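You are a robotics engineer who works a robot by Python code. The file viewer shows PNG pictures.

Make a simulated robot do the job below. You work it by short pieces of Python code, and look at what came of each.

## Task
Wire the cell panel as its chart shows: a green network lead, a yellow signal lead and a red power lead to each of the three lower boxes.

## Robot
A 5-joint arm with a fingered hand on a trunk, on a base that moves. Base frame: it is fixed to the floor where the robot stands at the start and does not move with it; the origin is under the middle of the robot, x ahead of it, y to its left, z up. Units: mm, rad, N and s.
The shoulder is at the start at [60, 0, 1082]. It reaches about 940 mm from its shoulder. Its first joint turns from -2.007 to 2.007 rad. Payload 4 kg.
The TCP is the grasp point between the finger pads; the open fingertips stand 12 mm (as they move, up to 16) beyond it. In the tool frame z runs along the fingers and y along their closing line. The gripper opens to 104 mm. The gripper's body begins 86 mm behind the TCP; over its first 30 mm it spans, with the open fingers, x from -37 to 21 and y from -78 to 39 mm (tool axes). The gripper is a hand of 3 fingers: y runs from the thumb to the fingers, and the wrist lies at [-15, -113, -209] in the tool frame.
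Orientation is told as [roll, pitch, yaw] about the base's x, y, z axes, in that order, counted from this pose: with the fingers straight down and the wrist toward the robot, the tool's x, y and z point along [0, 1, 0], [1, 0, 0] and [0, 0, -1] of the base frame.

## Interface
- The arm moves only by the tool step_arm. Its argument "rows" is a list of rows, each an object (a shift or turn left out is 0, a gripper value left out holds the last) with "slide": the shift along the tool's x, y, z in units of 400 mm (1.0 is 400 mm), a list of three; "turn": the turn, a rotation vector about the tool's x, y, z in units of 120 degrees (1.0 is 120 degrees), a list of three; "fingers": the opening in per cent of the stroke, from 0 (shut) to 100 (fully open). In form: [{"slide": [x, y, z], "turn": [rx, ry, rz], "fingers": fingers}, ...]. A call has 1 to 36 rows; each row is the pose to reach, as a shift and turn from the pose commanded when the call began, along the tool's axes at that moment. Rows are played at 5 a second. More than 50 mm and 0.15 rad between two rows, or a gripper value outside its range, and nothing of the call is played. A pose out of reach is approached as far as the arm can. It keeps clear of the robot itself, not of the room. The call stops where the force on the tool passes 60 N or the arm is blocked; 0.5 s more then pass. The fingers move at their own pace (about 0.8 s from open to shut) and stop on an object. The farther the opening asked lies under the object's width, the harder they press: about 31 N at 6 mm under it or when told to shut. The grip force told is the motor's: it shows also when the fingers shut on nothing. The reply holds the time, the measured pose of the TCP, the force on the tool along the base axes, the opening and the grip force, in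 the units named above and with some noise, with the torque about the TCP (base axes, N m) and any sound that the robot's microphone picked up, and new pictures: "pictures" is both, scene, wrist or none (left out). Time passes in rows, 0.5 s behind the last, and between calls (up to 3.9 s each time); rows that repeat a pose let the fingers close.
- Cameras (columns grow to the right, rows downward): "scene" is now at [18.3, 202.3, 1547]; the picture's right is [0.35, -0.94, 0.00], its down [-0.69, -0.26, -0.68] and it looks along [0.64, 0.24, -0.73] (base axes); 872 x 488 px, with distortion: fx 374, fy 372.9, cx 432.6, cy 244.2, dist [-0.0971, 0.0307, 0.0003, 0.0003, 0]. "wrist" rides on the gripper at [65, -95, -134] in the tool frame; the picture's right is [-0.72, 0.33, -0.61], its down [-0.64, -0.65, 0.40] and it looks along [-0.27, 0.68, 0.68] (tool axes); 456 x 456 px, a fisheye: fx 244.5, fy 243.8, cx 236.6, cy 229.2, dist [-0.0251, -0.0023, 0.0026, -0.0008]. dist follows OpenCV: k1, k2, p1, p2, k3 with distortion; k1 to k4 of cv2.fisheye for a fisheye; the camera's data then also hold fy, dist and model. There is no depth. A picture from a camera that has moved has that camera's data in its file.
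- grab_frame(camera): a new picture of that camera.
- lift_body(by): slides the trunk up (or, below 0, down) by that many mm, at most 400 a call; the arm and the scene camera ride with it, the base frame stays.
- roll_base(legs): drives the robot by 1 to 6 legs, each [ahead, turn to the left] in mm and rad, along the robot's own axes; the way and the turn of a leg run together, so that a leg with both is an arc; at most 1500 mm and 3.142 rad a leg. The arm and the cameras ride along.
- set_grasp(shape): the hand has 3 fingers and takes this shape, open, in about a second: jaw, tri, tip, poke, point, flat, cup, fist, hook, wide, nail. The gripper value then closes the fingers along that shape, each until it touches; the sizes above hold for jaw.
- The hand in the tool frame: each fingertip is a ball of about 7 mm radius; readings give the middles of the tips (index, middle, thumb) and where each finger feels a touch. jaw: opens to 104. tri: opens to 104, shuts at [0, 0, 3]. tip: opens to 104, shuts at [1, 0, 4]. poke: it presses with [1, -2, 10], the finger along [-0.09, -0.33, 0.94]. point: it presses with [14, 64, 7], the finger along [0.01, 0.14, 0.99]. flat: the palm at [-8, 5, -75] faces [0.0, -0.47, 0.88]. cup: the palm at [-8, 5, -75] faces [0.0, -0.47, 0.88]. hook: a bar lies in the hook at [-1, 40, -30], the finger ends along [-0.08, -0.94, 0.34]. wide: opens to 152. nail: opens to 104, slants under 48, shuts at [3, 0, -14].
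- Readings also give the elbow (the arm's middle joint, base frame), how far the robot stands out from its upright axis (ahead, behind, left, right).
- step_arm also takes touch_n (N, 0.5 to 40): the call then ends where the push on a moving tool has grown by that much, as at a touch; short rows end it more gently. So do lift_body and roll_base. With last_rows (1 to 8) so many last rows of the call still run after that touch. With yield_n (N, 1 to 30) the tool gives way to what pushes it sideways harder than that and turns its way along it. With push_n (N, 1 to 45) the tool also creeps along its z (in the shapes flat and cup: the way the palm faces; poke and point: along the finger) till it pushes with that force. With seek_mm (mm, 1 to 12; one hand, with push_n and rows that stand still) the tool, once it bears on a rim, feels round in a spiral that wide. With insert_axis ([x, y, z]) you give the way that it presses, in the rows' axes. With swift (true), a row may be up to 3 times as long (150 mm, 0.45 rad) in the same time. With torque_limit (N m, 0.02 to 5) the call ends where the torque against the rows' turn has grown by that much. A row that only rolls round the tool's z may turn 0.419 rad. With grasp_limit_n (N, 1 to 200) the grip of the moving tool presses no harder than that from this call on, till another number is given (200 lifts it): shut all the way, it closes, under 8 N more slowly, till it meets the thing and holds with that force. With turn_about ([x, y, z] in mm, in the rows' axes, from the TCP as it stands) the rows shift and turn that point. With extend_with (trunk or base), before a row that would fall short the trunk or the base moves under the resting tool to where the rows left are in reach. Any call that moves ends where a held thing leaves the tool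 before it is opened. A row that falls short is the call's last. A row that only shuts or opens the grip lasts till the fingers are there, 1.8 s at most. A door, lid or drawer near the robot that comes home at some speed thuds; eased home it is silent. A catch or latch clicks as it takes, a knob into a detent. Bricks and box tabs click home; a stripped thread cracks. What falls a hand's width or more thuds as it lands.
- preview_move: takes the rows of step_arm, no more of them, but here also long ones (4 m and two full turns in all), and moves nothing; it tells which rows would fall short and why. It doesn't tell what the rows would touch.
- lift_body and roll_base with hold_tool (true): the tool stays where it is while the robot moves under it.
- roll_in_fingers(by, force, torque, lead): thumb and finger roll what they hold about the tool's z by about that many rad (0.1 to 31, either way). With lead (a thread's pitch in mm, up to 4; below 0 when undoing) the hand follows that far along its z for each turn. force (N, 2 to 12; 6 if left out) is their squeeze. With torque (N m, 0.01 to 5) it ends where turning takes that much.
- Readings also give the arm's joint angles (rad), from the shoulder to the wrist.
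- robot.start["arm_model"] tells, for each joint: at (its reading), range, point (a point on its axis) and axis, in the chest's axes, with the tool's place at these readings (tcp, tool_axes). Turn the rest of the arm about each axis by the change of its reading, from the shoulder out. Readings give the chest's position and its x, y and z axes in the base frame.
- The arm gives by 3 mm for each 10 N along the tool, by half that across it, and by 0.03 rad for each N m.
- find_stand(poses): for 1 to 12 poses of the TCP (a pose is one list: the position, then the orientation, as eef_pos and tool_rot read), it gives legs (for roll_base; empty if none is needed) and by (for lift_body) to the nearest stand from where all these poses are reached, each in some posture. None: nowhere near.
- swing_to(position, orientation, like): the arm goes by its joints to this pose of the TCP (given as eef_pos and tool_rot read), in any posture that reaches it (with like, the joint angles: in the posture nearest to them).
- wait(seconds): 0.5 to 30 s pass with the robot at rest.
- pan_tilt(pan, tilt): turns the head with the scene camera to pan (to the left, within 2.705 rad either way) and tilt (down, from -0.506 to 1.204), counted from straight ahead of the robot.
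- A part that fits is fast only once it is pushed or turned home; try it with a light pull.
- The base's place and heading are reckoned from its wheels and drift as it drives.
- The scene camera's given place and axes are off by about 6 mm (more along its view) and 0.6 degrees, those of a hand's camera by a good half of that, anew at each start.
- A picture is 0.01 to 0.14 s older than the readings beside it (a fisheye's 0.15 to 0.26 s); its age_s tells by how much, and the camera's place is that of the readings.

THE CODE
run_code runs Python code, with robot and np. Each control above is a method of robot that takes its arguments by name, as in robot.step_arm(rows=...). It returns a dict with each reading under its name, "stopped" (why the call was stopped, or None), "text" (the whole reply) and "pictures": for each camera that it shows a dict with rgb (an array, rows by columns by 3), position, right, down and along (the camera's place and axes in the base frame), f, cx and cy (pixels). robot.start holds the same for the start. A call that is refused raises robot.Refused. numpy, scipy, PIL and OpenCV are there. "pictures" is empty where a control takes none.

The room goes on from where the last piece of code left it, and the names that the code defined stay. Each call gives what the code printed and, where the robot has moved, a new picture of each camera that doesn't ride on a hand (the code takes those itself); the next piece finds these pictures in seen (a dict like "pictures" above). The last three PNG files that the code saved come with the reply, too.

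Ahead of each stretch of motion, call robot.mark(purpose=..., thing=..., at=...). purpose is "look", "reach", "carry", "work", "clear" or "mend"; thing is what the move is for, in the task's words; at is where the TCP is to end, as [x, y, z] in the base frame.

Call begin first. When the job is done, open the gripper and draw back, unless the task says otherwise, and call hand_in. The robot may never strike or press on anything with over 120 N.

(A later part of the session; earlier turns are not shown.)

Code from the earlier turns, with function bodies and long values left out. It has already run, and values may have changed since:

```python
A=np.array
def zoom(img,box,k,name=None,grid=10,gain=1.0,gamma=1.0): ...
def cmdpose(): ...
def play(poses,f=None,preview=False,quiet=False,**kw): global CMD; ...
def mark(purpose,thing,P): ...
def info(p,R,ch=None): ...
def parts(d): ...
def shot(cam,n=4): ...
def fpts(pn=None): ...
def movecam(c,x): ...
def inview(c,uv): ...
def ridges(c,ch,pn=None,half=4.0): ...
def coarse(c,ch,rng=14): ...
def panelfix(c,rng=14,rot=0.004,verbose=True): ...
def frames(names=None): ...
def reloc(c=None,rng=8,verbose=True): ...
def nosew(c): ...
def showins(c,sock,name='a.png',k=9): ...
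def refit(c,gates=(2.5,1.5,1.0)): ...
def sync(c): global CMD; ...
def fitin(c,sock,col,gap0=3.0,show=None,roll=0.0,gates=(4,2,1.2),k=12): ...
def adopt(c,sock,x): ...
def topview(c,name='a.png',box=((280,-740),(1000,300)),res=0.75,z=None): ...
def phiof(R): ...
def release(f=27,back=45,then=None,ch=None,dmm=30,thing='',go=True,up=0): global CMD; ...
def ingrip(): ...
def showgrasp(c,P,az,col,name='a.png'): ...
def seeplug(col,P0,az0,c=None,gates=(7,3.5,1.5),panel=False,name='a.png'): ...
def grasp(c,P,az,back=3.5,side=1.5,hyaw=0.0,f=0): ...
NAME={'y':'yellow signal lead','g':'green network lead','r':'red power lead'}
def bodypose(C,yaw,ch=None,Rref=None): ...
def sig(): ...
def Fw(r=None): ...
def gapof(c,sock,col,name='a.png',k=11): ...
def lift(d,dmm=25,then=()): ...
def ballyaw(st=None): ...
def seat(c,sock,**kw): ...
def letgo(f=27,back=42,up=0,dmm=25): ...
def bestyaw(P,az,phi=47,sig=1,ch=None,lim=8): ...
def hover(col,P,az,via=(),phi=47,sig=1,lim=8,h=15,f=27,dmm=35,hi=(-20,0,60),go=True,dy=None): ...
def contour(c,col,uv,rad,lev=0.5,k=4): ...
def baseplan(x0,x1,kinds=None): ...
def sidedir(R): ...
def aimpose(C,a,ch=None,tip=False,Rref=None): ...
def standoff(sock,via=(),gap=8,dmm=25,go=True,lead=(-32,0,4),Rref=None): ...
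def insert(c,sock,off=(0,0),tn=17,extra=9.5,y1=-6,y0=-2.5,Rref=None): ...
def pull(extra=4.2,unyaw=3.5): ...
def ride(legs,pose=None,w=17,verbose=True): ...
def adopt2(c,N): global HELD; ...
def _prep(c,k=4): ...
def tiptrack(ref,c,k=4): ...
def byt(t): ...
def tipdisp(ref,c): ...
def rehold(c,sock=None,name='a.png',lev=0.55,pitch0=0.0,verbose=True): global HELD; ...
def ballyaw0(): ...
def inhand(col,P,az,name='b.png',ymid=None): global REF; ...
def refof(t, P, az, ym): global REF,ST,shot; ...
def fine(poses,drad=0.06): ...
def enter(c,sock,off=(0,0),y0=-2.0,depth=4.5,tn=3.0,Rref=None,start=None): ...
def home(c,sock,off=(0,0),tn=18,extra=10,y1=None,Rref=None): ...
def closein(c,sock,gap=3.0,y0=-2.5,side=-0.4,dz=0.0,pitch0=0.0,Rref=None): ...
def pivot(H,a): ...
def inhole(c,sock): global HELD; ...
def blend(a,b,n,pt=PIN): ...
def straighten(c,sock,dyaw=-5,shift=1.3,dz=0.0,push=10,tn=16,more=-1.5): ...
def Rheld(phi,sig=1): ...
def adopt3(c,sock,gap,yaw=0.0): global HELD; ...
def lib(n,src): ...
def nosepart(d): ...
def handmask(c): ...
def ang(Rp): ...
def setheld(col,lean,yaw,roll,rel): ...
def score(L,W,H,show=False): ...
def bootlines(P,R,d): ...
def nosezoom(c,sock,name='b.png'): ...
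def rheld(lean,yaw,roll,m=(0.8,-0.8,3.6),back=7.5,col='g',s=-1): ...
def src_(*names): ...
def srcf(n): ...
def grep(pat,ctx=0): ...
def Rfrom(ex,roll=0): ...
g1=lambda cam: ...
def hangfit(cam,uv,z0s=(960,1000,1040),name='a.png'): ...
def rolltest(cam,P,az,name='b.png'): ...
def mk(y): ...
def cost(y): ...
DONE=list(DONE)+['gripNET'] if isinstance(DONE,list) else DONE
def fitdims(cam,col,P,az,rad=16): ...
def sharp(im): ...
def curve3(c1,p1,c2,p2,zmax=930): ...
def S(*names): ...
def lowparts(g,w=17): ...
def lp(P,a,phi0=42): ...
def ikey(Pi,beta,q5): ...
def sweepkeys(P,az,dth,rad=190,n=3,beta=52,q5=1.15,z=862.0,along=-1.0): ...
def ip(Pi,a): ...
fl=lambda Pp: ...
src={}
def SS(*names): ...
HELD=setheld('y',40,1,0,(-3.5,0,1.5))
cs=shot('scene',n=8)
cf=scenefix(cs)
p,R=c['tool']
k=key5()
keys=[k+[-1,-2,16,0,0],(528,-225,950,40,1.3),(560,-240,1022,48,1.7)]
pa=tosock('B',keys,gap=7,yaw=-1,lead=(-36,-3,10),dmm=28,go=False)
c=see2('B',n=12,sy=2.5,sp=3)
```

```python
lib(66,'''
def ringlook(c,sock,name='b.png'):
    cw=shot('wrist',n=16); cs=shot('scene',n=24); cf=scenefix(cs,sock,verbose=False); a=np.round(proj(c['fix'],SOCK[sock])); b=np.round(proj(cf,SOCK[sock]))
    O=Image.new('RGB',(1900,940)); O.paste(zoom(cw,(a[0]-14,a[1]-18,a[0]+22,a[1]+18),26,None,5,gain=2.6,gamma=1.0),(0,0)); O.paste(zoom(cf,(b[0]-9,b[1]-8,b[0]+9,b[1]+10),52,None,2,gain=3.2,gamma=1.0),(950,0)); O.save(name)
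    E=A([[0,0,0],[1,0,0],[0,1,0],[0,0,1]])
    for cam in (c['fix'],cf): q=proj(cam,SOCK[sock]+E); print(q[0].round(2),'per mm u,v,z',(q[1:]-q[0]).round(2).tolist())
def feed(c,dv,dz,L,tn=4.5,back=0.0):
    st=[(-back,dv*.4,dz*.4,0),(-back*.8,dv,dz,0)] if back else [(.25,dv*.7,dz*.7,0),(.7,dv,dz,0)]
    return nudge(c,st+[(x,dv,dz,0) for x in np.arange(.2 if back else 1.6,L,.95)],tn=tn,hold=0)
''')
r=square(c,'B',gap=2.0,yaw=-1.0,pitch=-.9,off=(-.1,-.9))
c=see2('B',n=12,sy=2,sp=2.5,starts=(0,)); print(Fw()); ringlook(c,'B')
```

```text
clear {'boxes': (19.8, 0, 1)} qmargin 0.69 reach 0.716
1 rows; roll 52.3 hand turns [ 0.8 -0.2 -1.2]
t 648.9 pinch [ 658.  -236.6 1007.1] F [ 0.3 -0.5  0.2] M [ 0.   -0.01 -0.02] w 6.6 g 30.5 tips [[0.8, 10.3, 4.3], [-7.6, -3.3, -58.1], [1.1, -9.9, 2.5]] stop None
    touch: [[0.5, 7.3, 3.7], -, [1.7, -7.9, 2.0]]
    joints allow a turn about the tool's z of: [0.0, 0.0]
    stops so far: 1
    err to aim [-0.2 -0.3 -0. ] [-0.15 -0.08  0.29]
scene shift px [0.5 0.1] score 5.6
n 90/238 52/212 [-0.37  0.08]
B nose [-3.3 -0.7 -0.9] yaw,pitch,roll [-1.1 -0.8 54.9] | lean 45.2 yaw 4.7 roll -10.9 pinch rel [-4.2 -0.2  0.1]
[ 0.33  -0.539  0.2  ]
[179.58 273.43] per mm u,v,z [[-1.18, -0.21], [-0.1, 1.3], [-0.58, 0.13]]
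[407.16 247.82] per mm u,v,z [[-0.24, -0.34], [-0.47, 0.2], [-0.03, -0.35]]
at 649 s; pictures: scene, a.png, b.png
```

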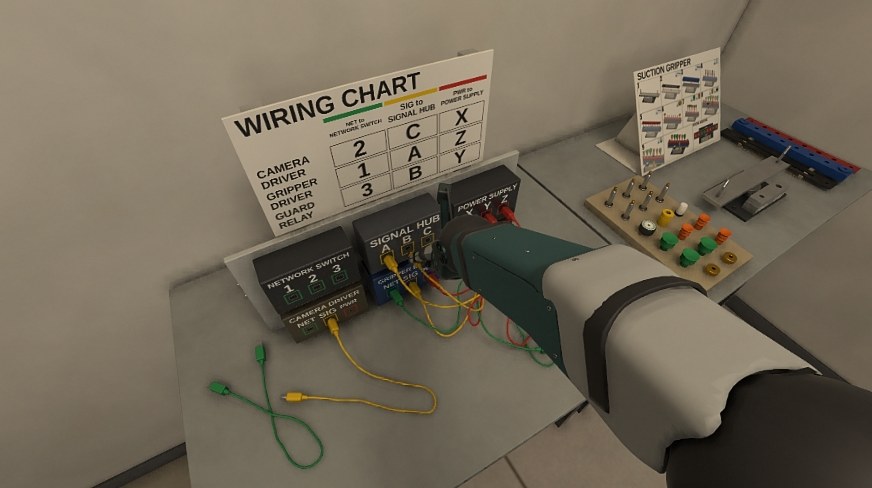

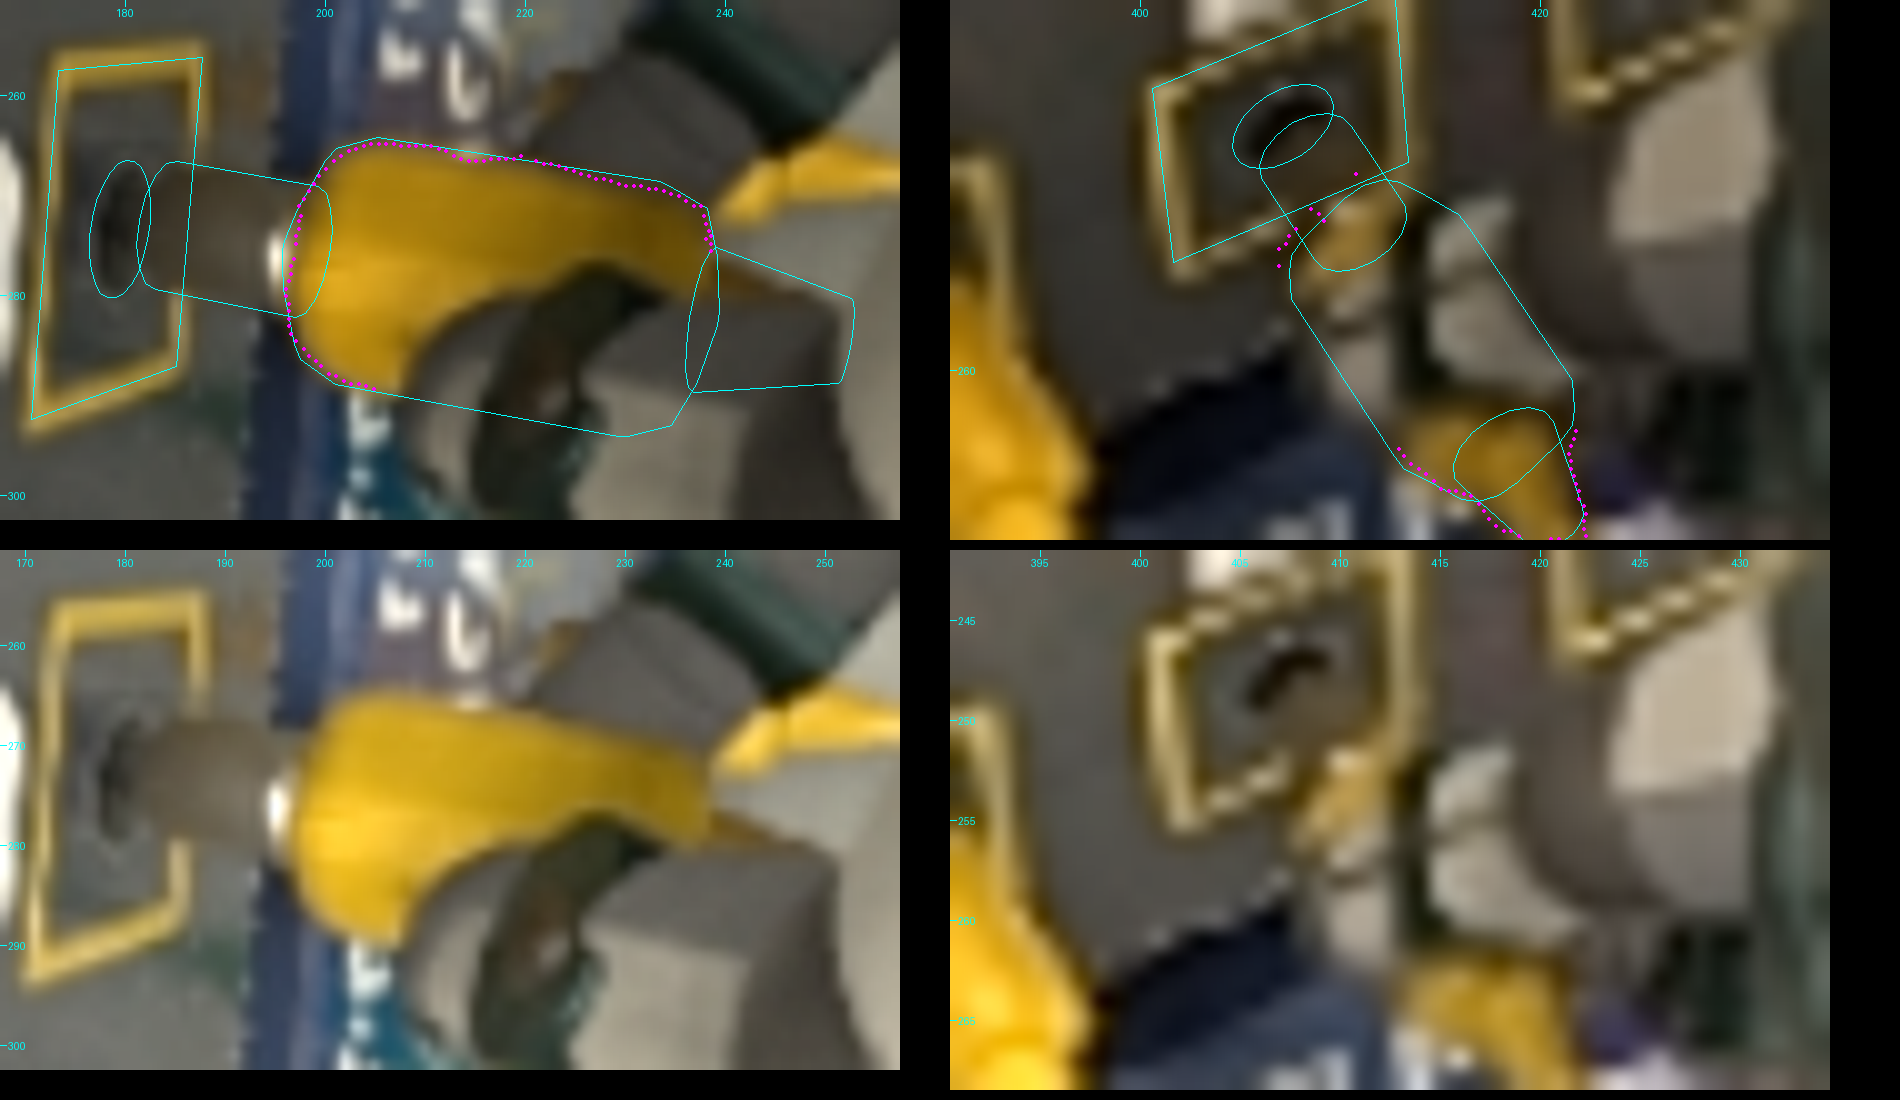

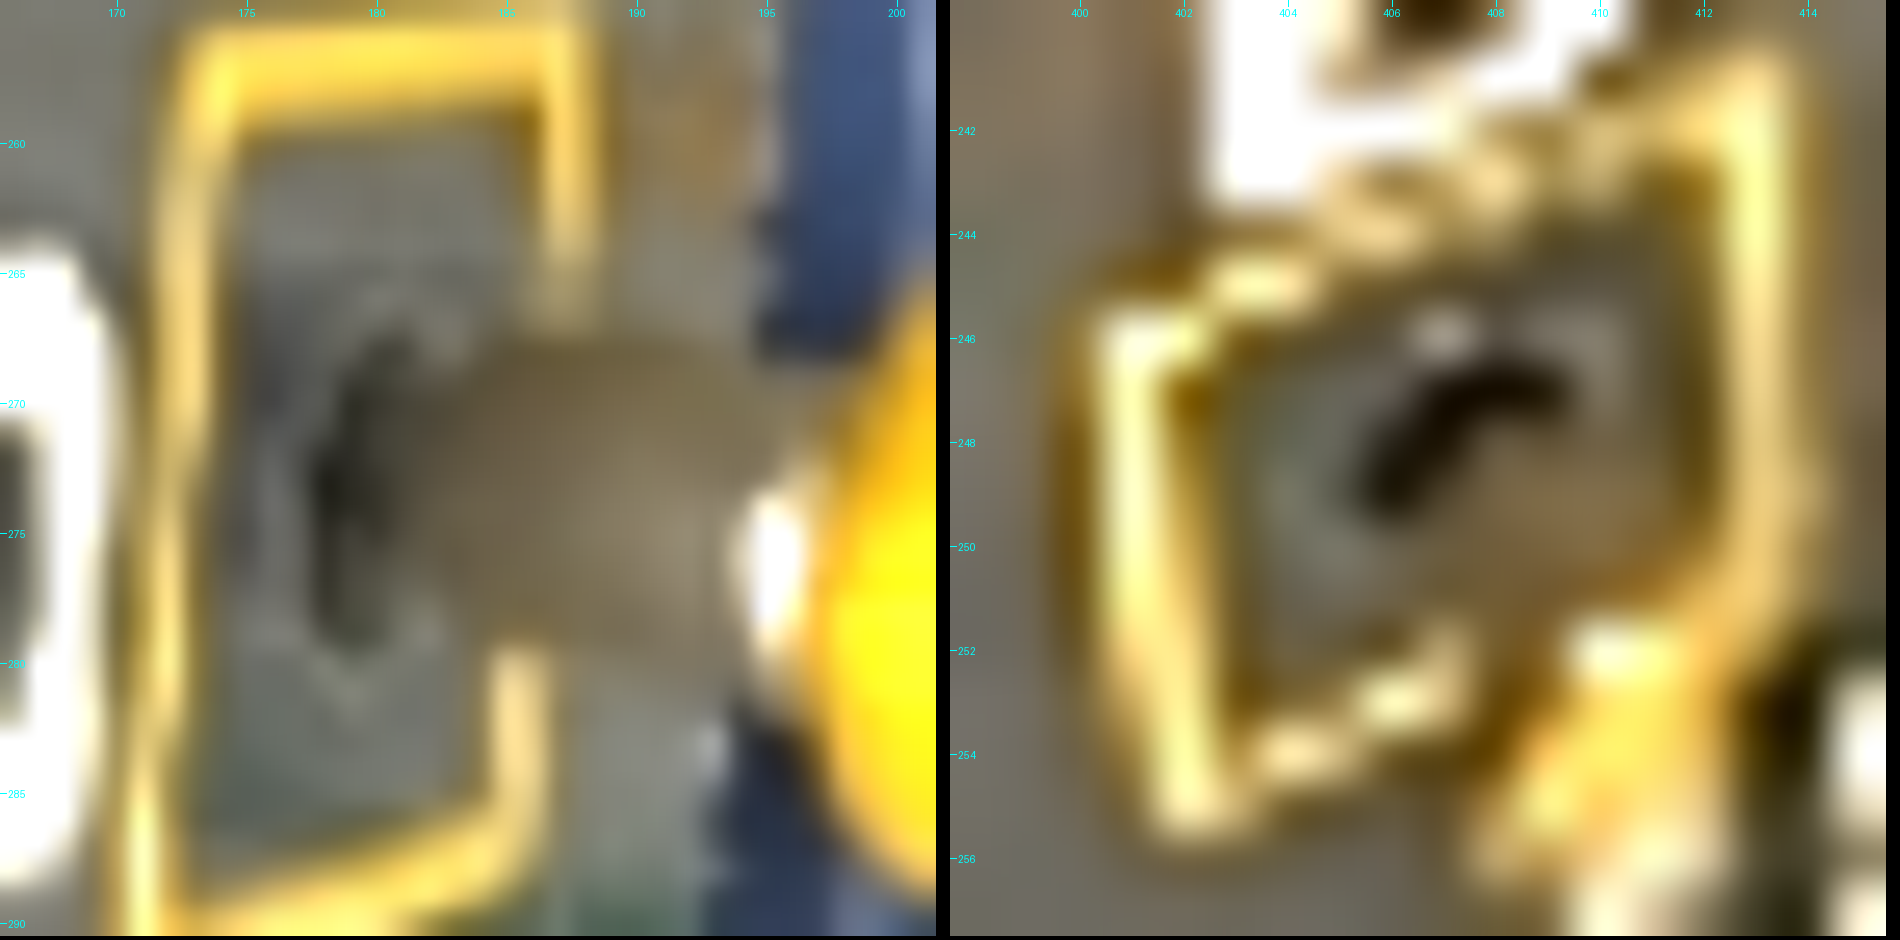

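```python
mark('work',NAME['y'],cmdpose()[0]+[14,0,0])
feed(c,.75,0,11.5)
c=see2('B',n=12,sy=2,sp=2.5,starts=(0,)); print(Fw()); ringlook(c,'B')
```

```text
hand turns [ 0.1 -0.   0. ]
t 652.1 pinch [ 664.5 -236.6 1007. ] F [1.2 0.  0.7] M [-0.05 -0.03  0.04] w 6.3 g 30.7 tips [[0.8, 10.3, 4.3], [-7.6, -3.3, -58.1], [0.3, -10.3, 1.9]] stop stopped in row 13: the force on the tool changed by as much as was asked; the commanded pose now lies on the row's line, as far along as the tool got
    touch: [[0.9, 8.0, 4.1], -, [1.1, -8.3, 2.3]]
    joints allow a turn about the tool's z of: [0.0, 0.0]
    stops so far: 1
    stopped in row 13: the force on the tool changed by as much as was asked; the commanded pose now lies on the row's line, as far along as the tool got
    err to aim [-3.6 -0.5  0.7] [ 0.06 -0.04  0.01]
scene shift px [ 0.  -0.5] score 5.2
n 91/249 54/221 [-0.2  0.1]
B nose [ 5.1  0.3 -1.2] yaw,pitch,roll [-1.3 -0.3 55.2] | lean 44.7 yaw 4.8 roll -11.1 pinch rel [-4.3  0.3  1. ]
[1.204 0.034 0.7  ]
[189.83 274.17] per mm u,v,z [[-1.23, -0.21], [-0.11, 1.32], [-0.54, 0.15]]
[407.27 247.67] per mm u,v,z [[-0.24, -0.35], [-0.47, 0.2], [-0.03, -0.35]]
at 652 s; pictures: scene, a.png, b.png
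```

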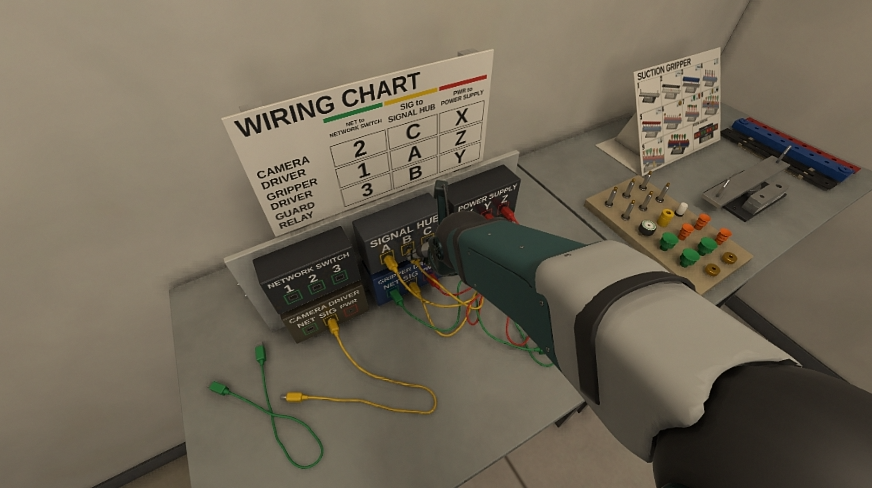

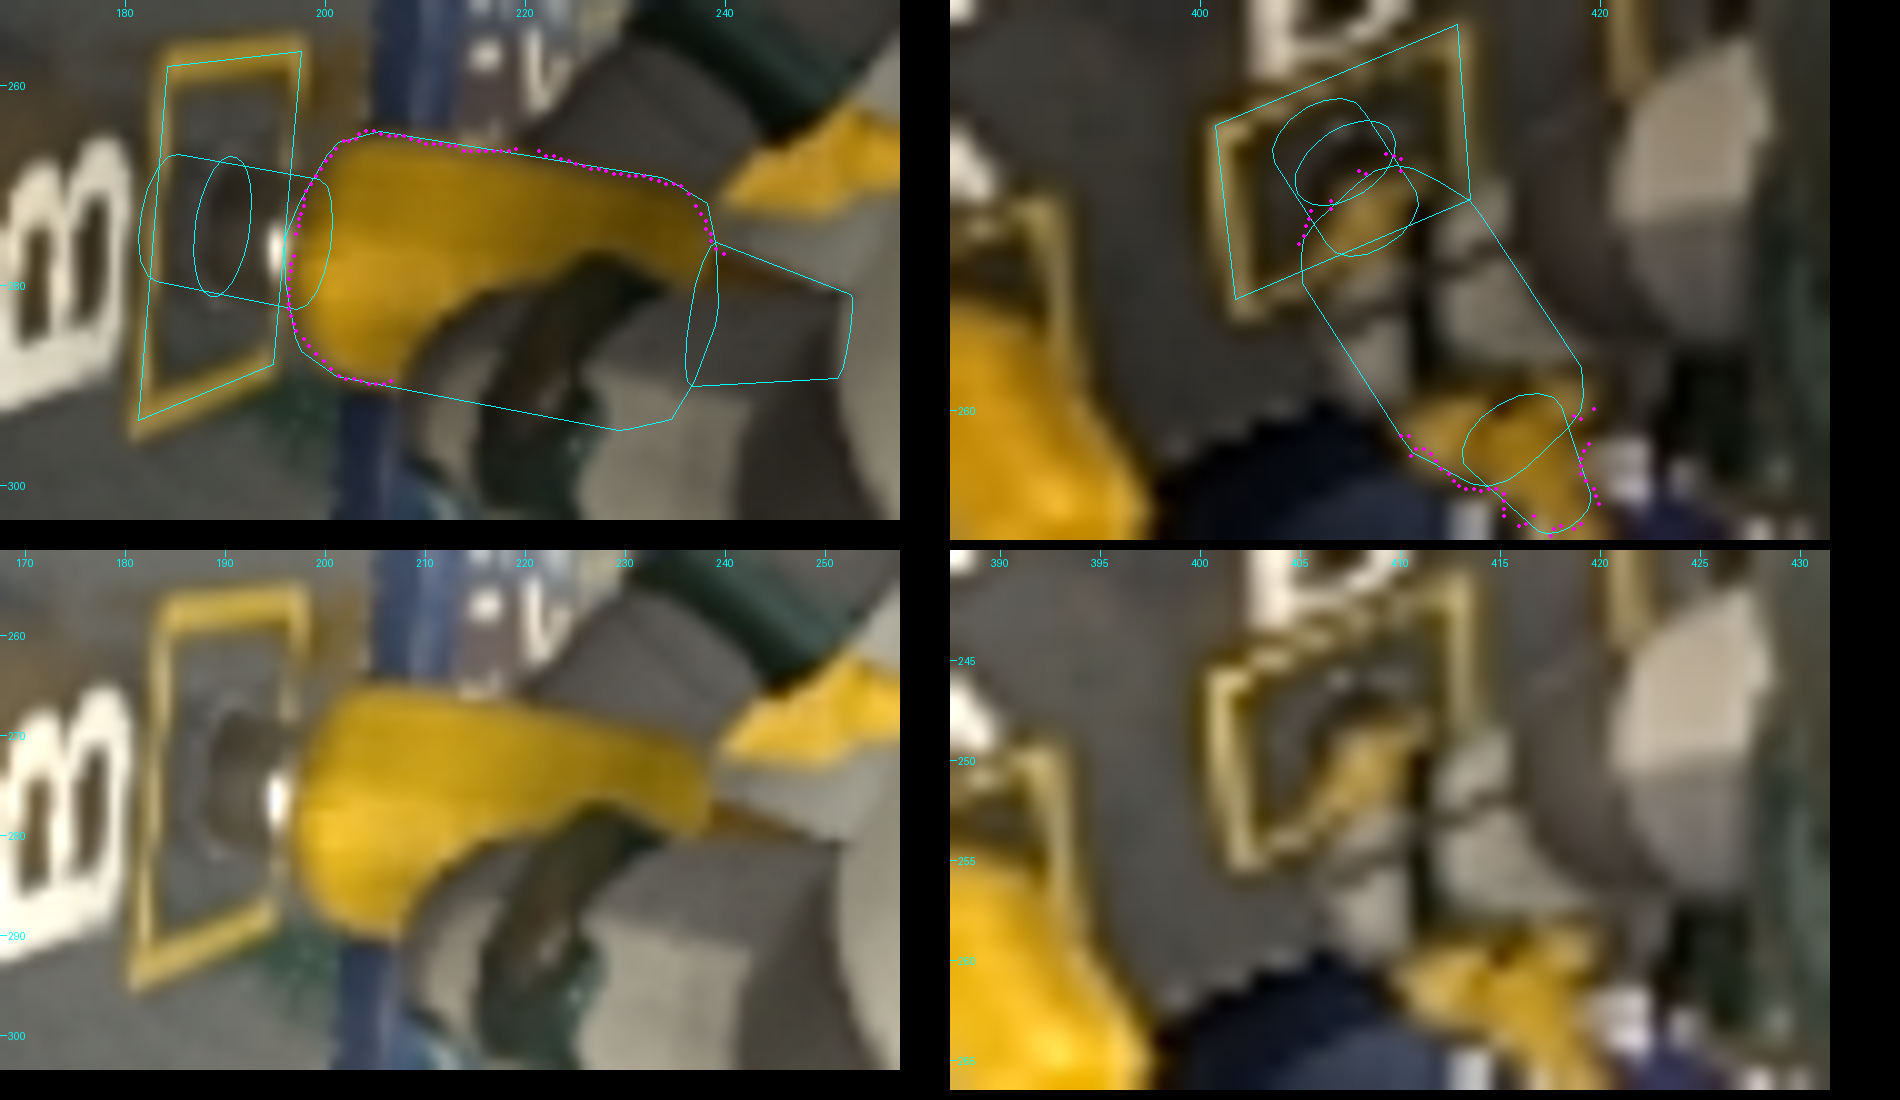

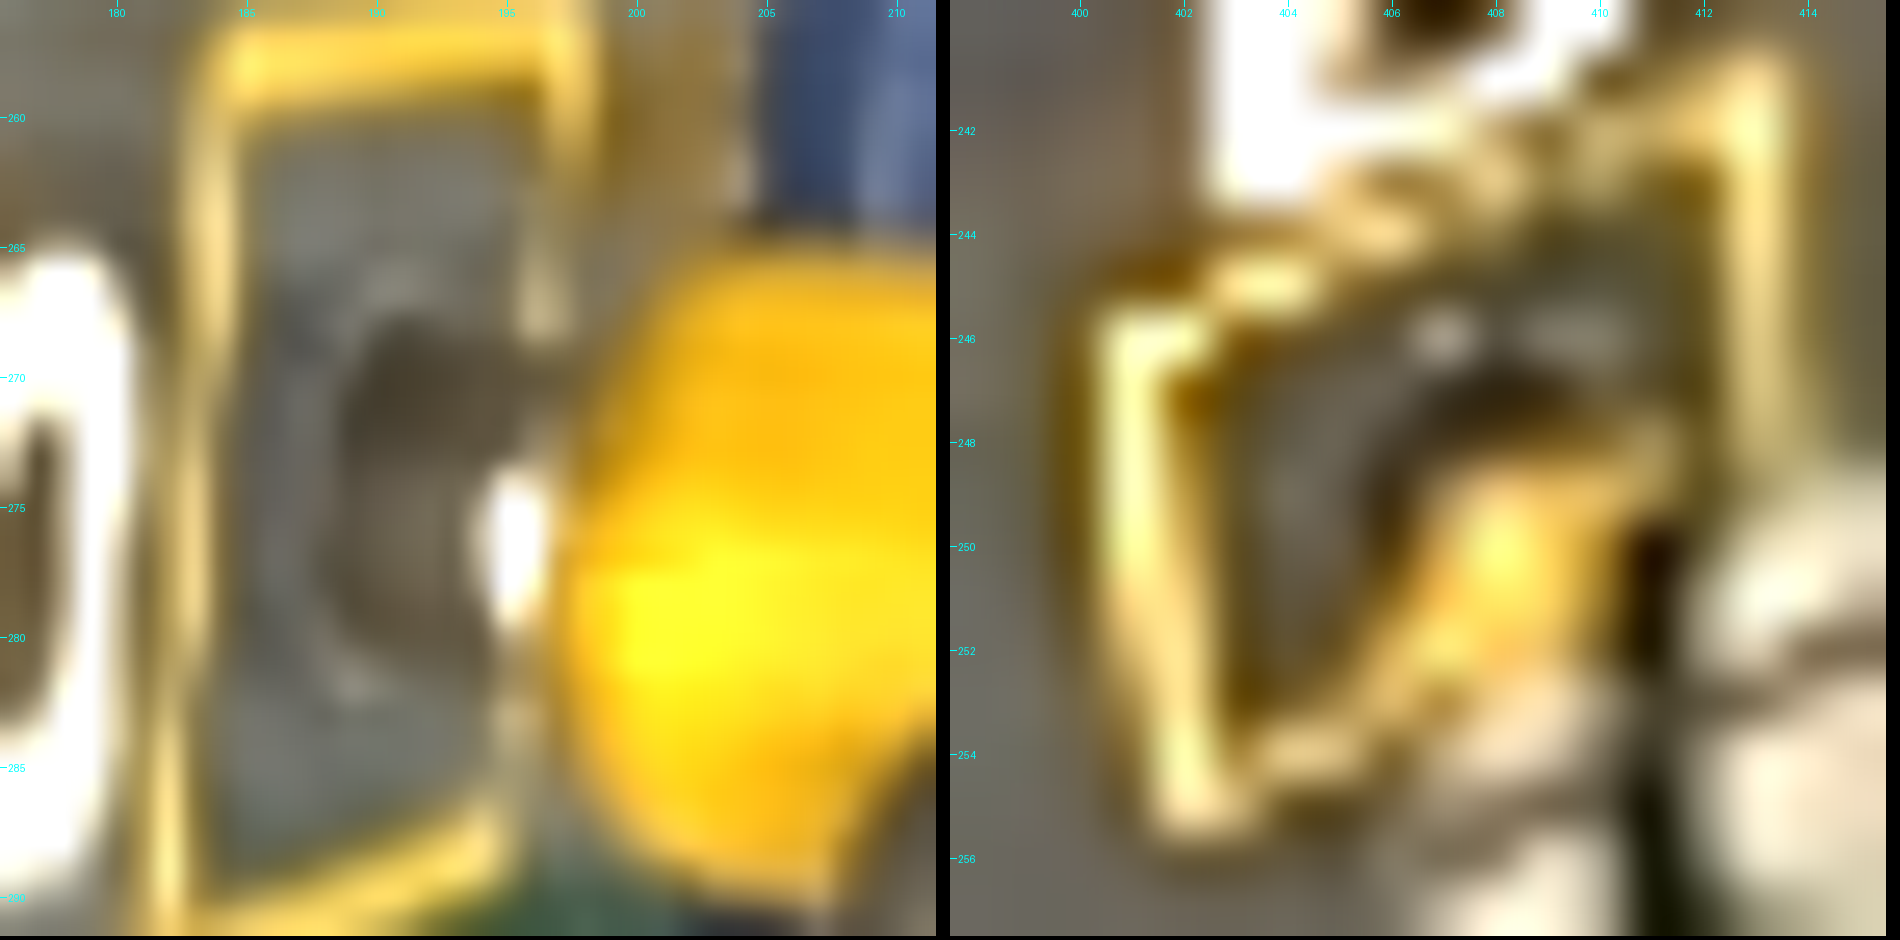

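```python
lib(67,'''
def tug(unroll=2.0,want=5.5):
    """ease off the push and pull lightly, taking back the hand's turn"""
    F=Fw(); L=max(-F[0],0)/(1.6 if CMD is not None else 2.3)+want/2.4; n=int(np.ceil(L/2.3)); p,R=cmdpose(); P=p+R@PIN; poses=[]
    lat=A([0,F[1],F[2]])*0.2
    for t in np.linspace(0,1,n+1)[1:]:
        Rn=R@Rv(AT*np.radians(-unroll*t*sig())); Pn=P+[-L*t,0,0]+lat*t; _,Rn=snap5(Pn-Rn@PIN,Rn); poses.append((Pn-Rn@PIN,Rn))
    r=play(poses+poses[-1:],touch_n=float(max(-F[0],0)+6.0)); print('pull',Fw().round(1)); return r
''')
ok,c=presshome(c,'B',dv=-.2,dz=.6,turn=4.5,tn=17,L=17.7)
```

```text
hand turns [ 2.4 -0.4 -3.8]
t 655.3 pinch [ 675.6 -237.  1006. ] F [-5.8 -0.8  1.4] M [-0.    0.03  0.02] w 7.0 g 31.2 tips [[0.8, 10.3, 4.3], [-7.6, -1.7, -59.0], [-1.2, -9.7, 1.5]] stop stopped in row 13: the force on the tool changed by as much as was asked; the commanded pose now lies on the row's line, as far along as the tool got
    touch: [[1.4, 7.1, 3.9], -, [-0.5, -8.3, 2.5]]
    joints allow a turn about the tool's z of: [0.0, 0.0]
    heard: snap
    stops so far: 1
    stopped in row 13: the force on the tool changed by as much as was asked; the commanded pose now lies on the row's line, as far along as the tool got
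    err to aim [-7.3 -0.9 -1.5] [-0.1   0.74 -0.02]
snap
t 656.2 pinch [ 674.5 -237.2 1006.8] F [ 0.4 -0.9  0.4] M [-0.02 -0.02  0.02] w 6.8 g 30.8 tips [[0.8, 10.3, 4.3], [-7.6, -1.7, -59.0], [-0.3, -10.7, 2.5]] stop None
    touch: [[1.3, 8.1, 3.6], -, [-0.3, -8.4, 2.5]]
    joints allow a turn about the tool's z of: [0.0, 0.0]
    stops so far: 1
    err to aim [3.7 0.1 0.5] [ 0.03 -0.16 -0.02]
pull [ 0.4 -0.9  0.4]
scene shift px [ 0.2 -0.4] score 4.6
n 89/246 52/238 [-0.04  0.14]
B nose [11.8  0.2 -1.8] yaw,pitch,roll [-0.9 -0.3 60.4] | lean 46.6 yaw 7.1 roll -14.4 pinch rel [-4.1  0.3  1.2]
at 656 s; pictures: scene, a.png
```

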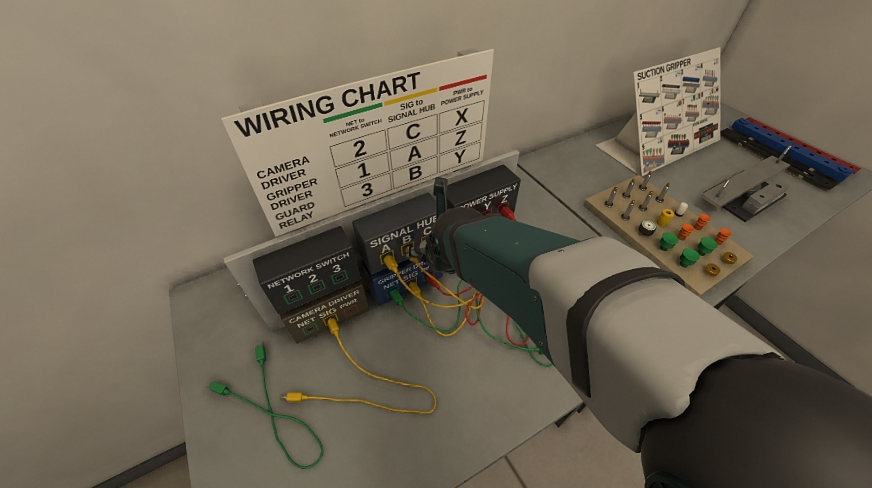

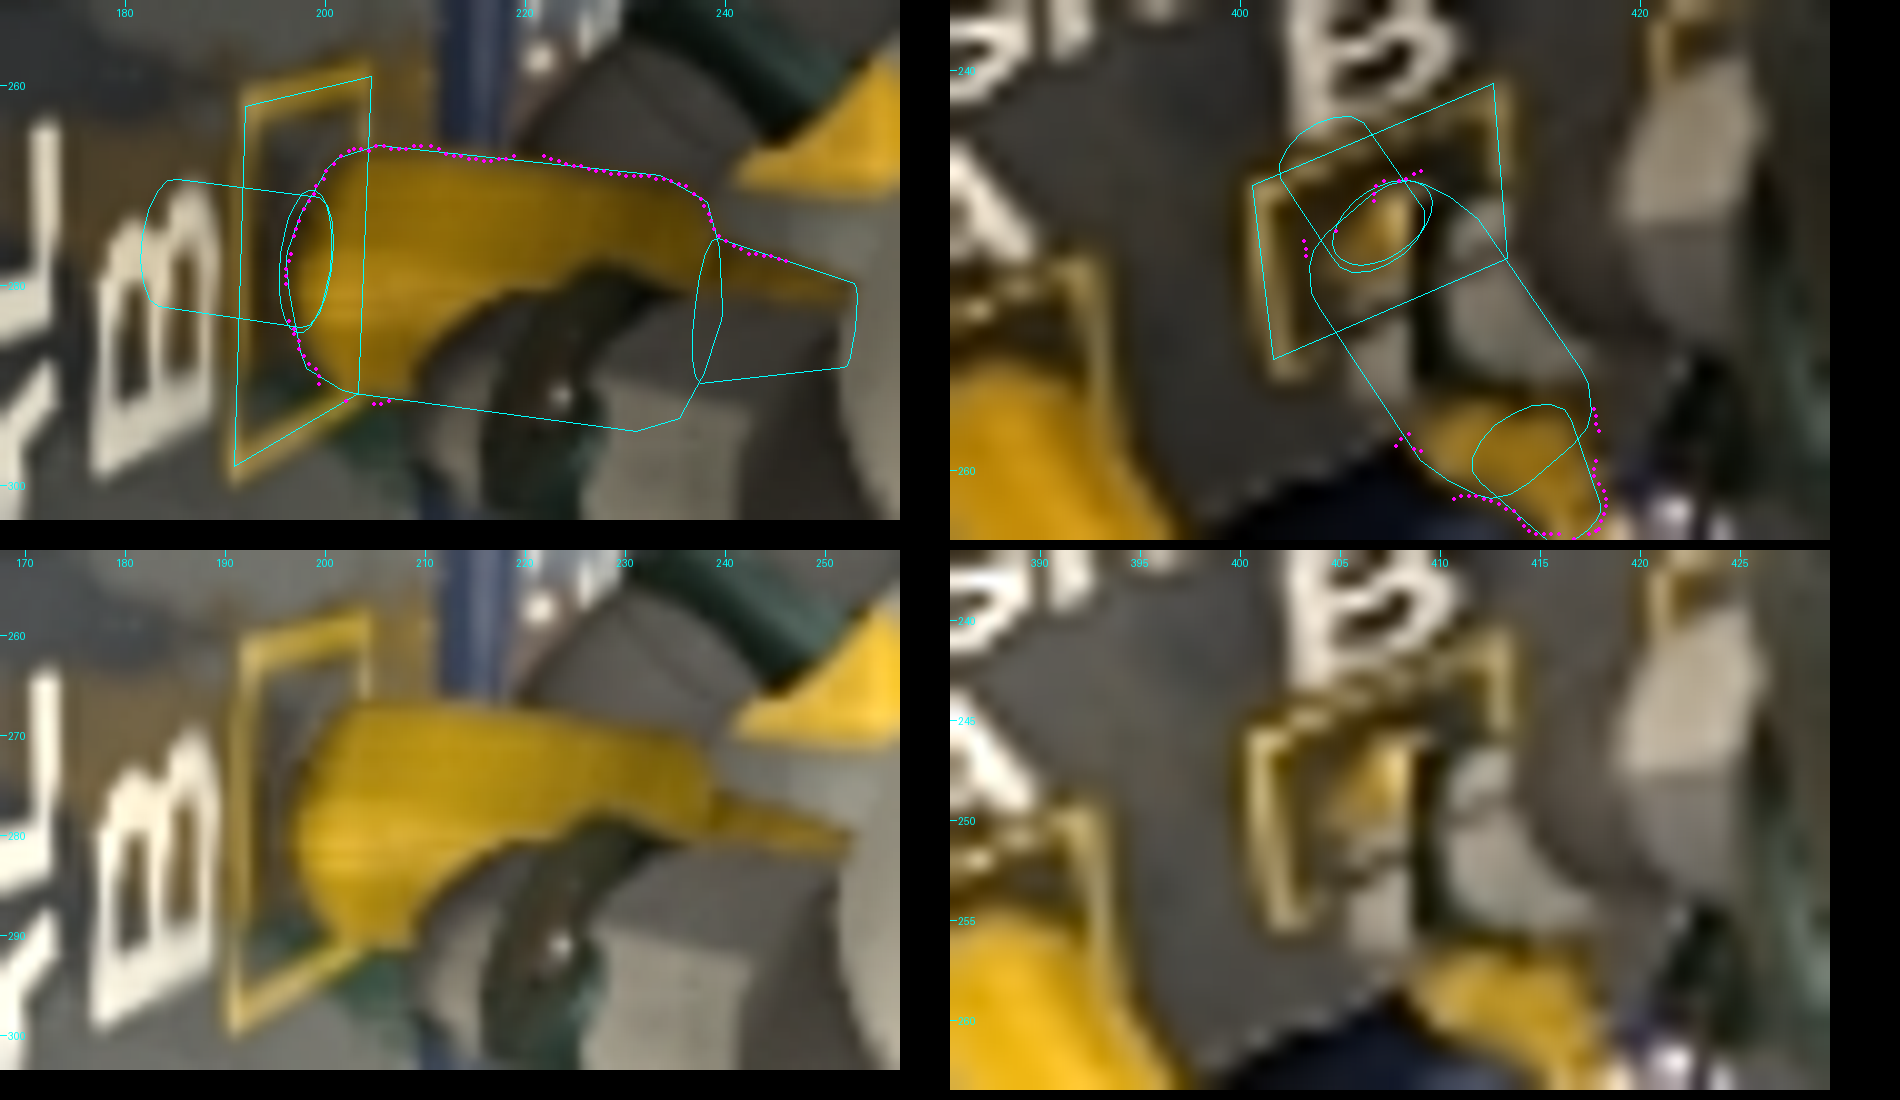

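```python
r=tug(unroll=1.5,want=6.5)
lib(68,src['tug'][1].replace("L=(max(-F[0],0)+want)/2.4","L=(max(-F[0],0)+want)/1.45 if F[0]<-2 else want/2.2").replace("want=5.0","want=6.0"))
c=see2('B',n=6,sy=3,sp=3,starts=(0,)); sync(c)
P=A([591.5,58.1,858.2]); azd=62.6
g=lp(P+dirn(azd,0)*-4+[0,0,19],azd+1,42); kh=key5(g); print(kh.round(2),leanof(g[1],1),info(*g))
keys=[(604,-232,1076,58,1.7),(560,-110,1040,50,1.4),(560,10,945,40,1.15),kh+[-4,-4,22,2,0],kh]
pa=letoff(keys,go=False,dmm=40); play(pa,preview=True)
```

```text
t 657.0 pinch [ 672.3 -236.3 1007.3] F [ 4.6 -0.3 -0.6] M [-0.03 -0.04  0.02] w 6.7 g 31.2 tips [[0.8, 10.3, 4.3], [-7.6, -1.7, -59.0], [0.8, -11.3, 2.3]] stop None
    touch: [[1.0, 7.9, 4.4], -, [1.8, -7.7, 2.2]]
    joints allow a turn about the tool's z of: [0.0, 0.0]
    stops so far: 1
    err to aim [5.3 1.1 0.4] [ 0.32 -0.16 -0.13]
pull [ 4.6 -0.3 -0.6]
scene shift px [ 0.3 -0.1] score 4.6
n 91/283 56/248 [-0.03  0.2 ]
B nose [12.1  0.5 -3.7] yaw,pitch,roll [-1.7 -2.4 54.8] | lean 46.3 yaw 4.3 roll -9.8 pinch rel [-5.6  0.8  1.7]
[589.66  54.55 877.2   34.85   1.02] 44.31120242287661 q [-1.73  0.64  2.1  -0.56  1.02] err -0.000 reach 0.586 margin 0.23
clear {'table': (20.2, 14, 1), 'boxes': (37.3, 0, 1)} qmargin 0.23 reach 0.706
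16 rows
16 rows; every row is in reach
at 657 s; pictures: scene, a.png
```

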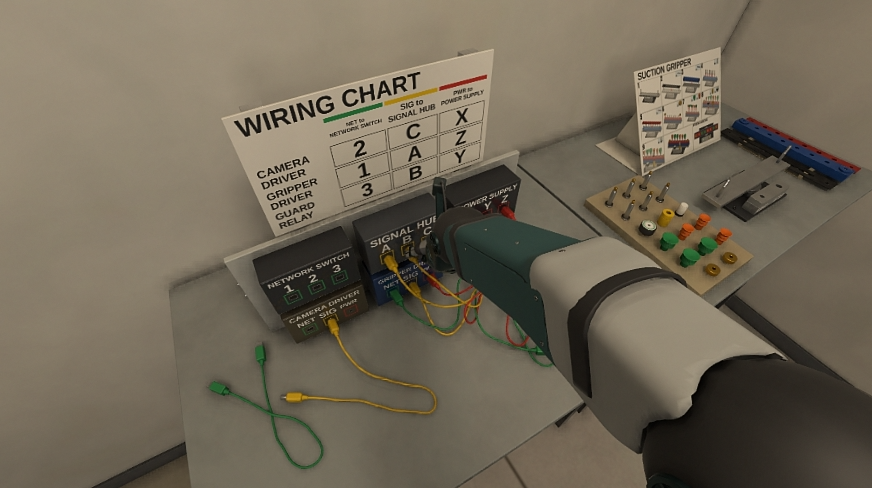

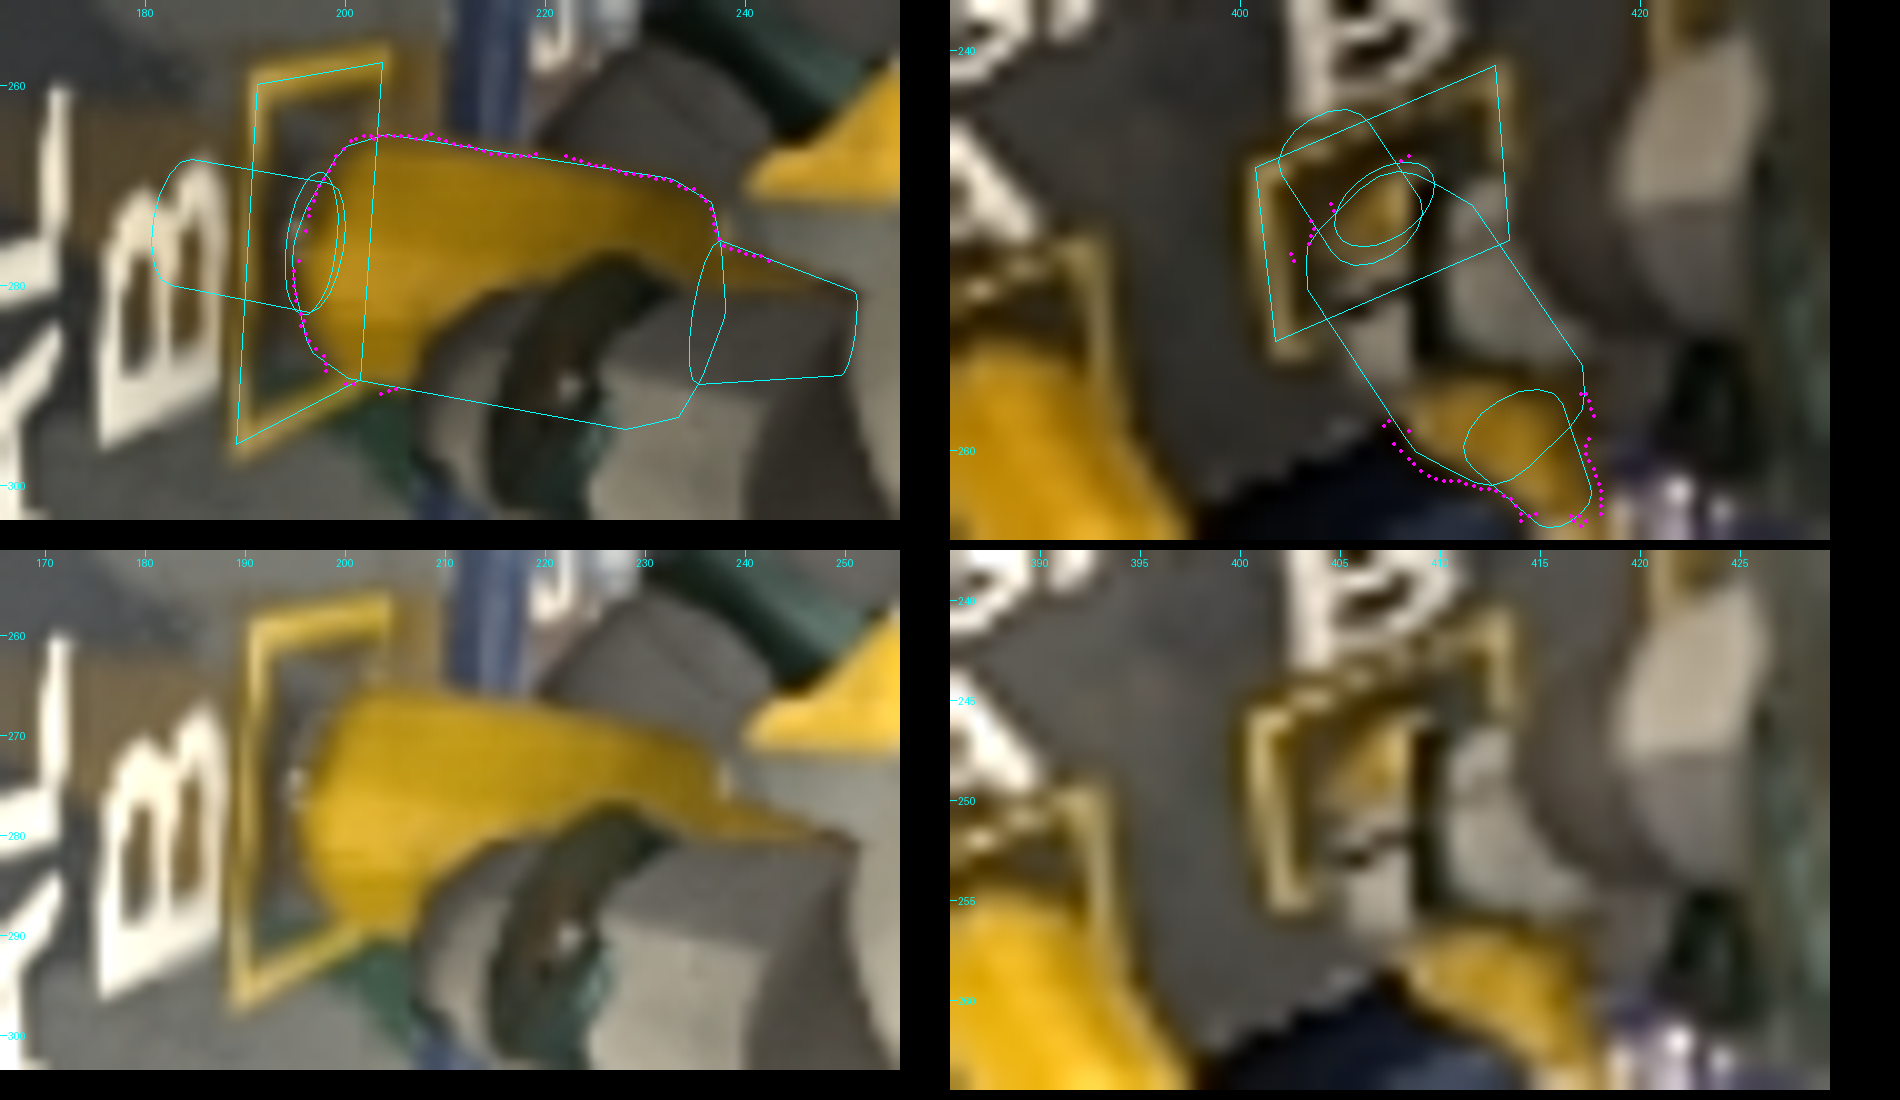

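```python
DONE.append('B')
r=letoff(keys,dmm=40)
c,P,az=seeplug('y',P,azd,panel=True,spread=(0,-6,6),gates=(4,2.5,1.5))
cs=shot('scene',n=16); cf=scenefix(cs); zoom(cf,(380,220,580,370),9,'b.png',20,gain=1.4)
```

```text
clear {'table': (20.2, 14, 1), 'boxes': (37.3, 0, 1)} qmargin 0.23 reach 0.706
16 rows
t 661.8 pinch [588.3  51.8 877. ] F [-0.1 -0.1 -1. ] M [-0.01 -0.01  0.  ] w 29.6 g 0.2 tips [[0.0, 20.6, 4.1], [-9.3, -3.7, -47.2], [-0.6, -21.9, 3.5]] stop None
    joints allow a turn about the tool's z of: [0.0, 0.0]
    stops so far: 1
    err to aim [-1.4 -2.7 -0.2] [-0.43  0.08  0.21]
panel n 175 med px 0.05 shift [-1.6 -1.2  8.5] rot [-0.15  1.03 -0.03] sd [0.33 0.28 0.39]
plug [591.1  58.4 858.2] az 61.0 n 79 e 0.19 pinch rel [-9.6  2.2 25. ] phi 43.3 hand az 63.9
scene shift px [ 1.7 -0.8] score 5.9
at 662 s; pictures: scene, a.png, b.png
```

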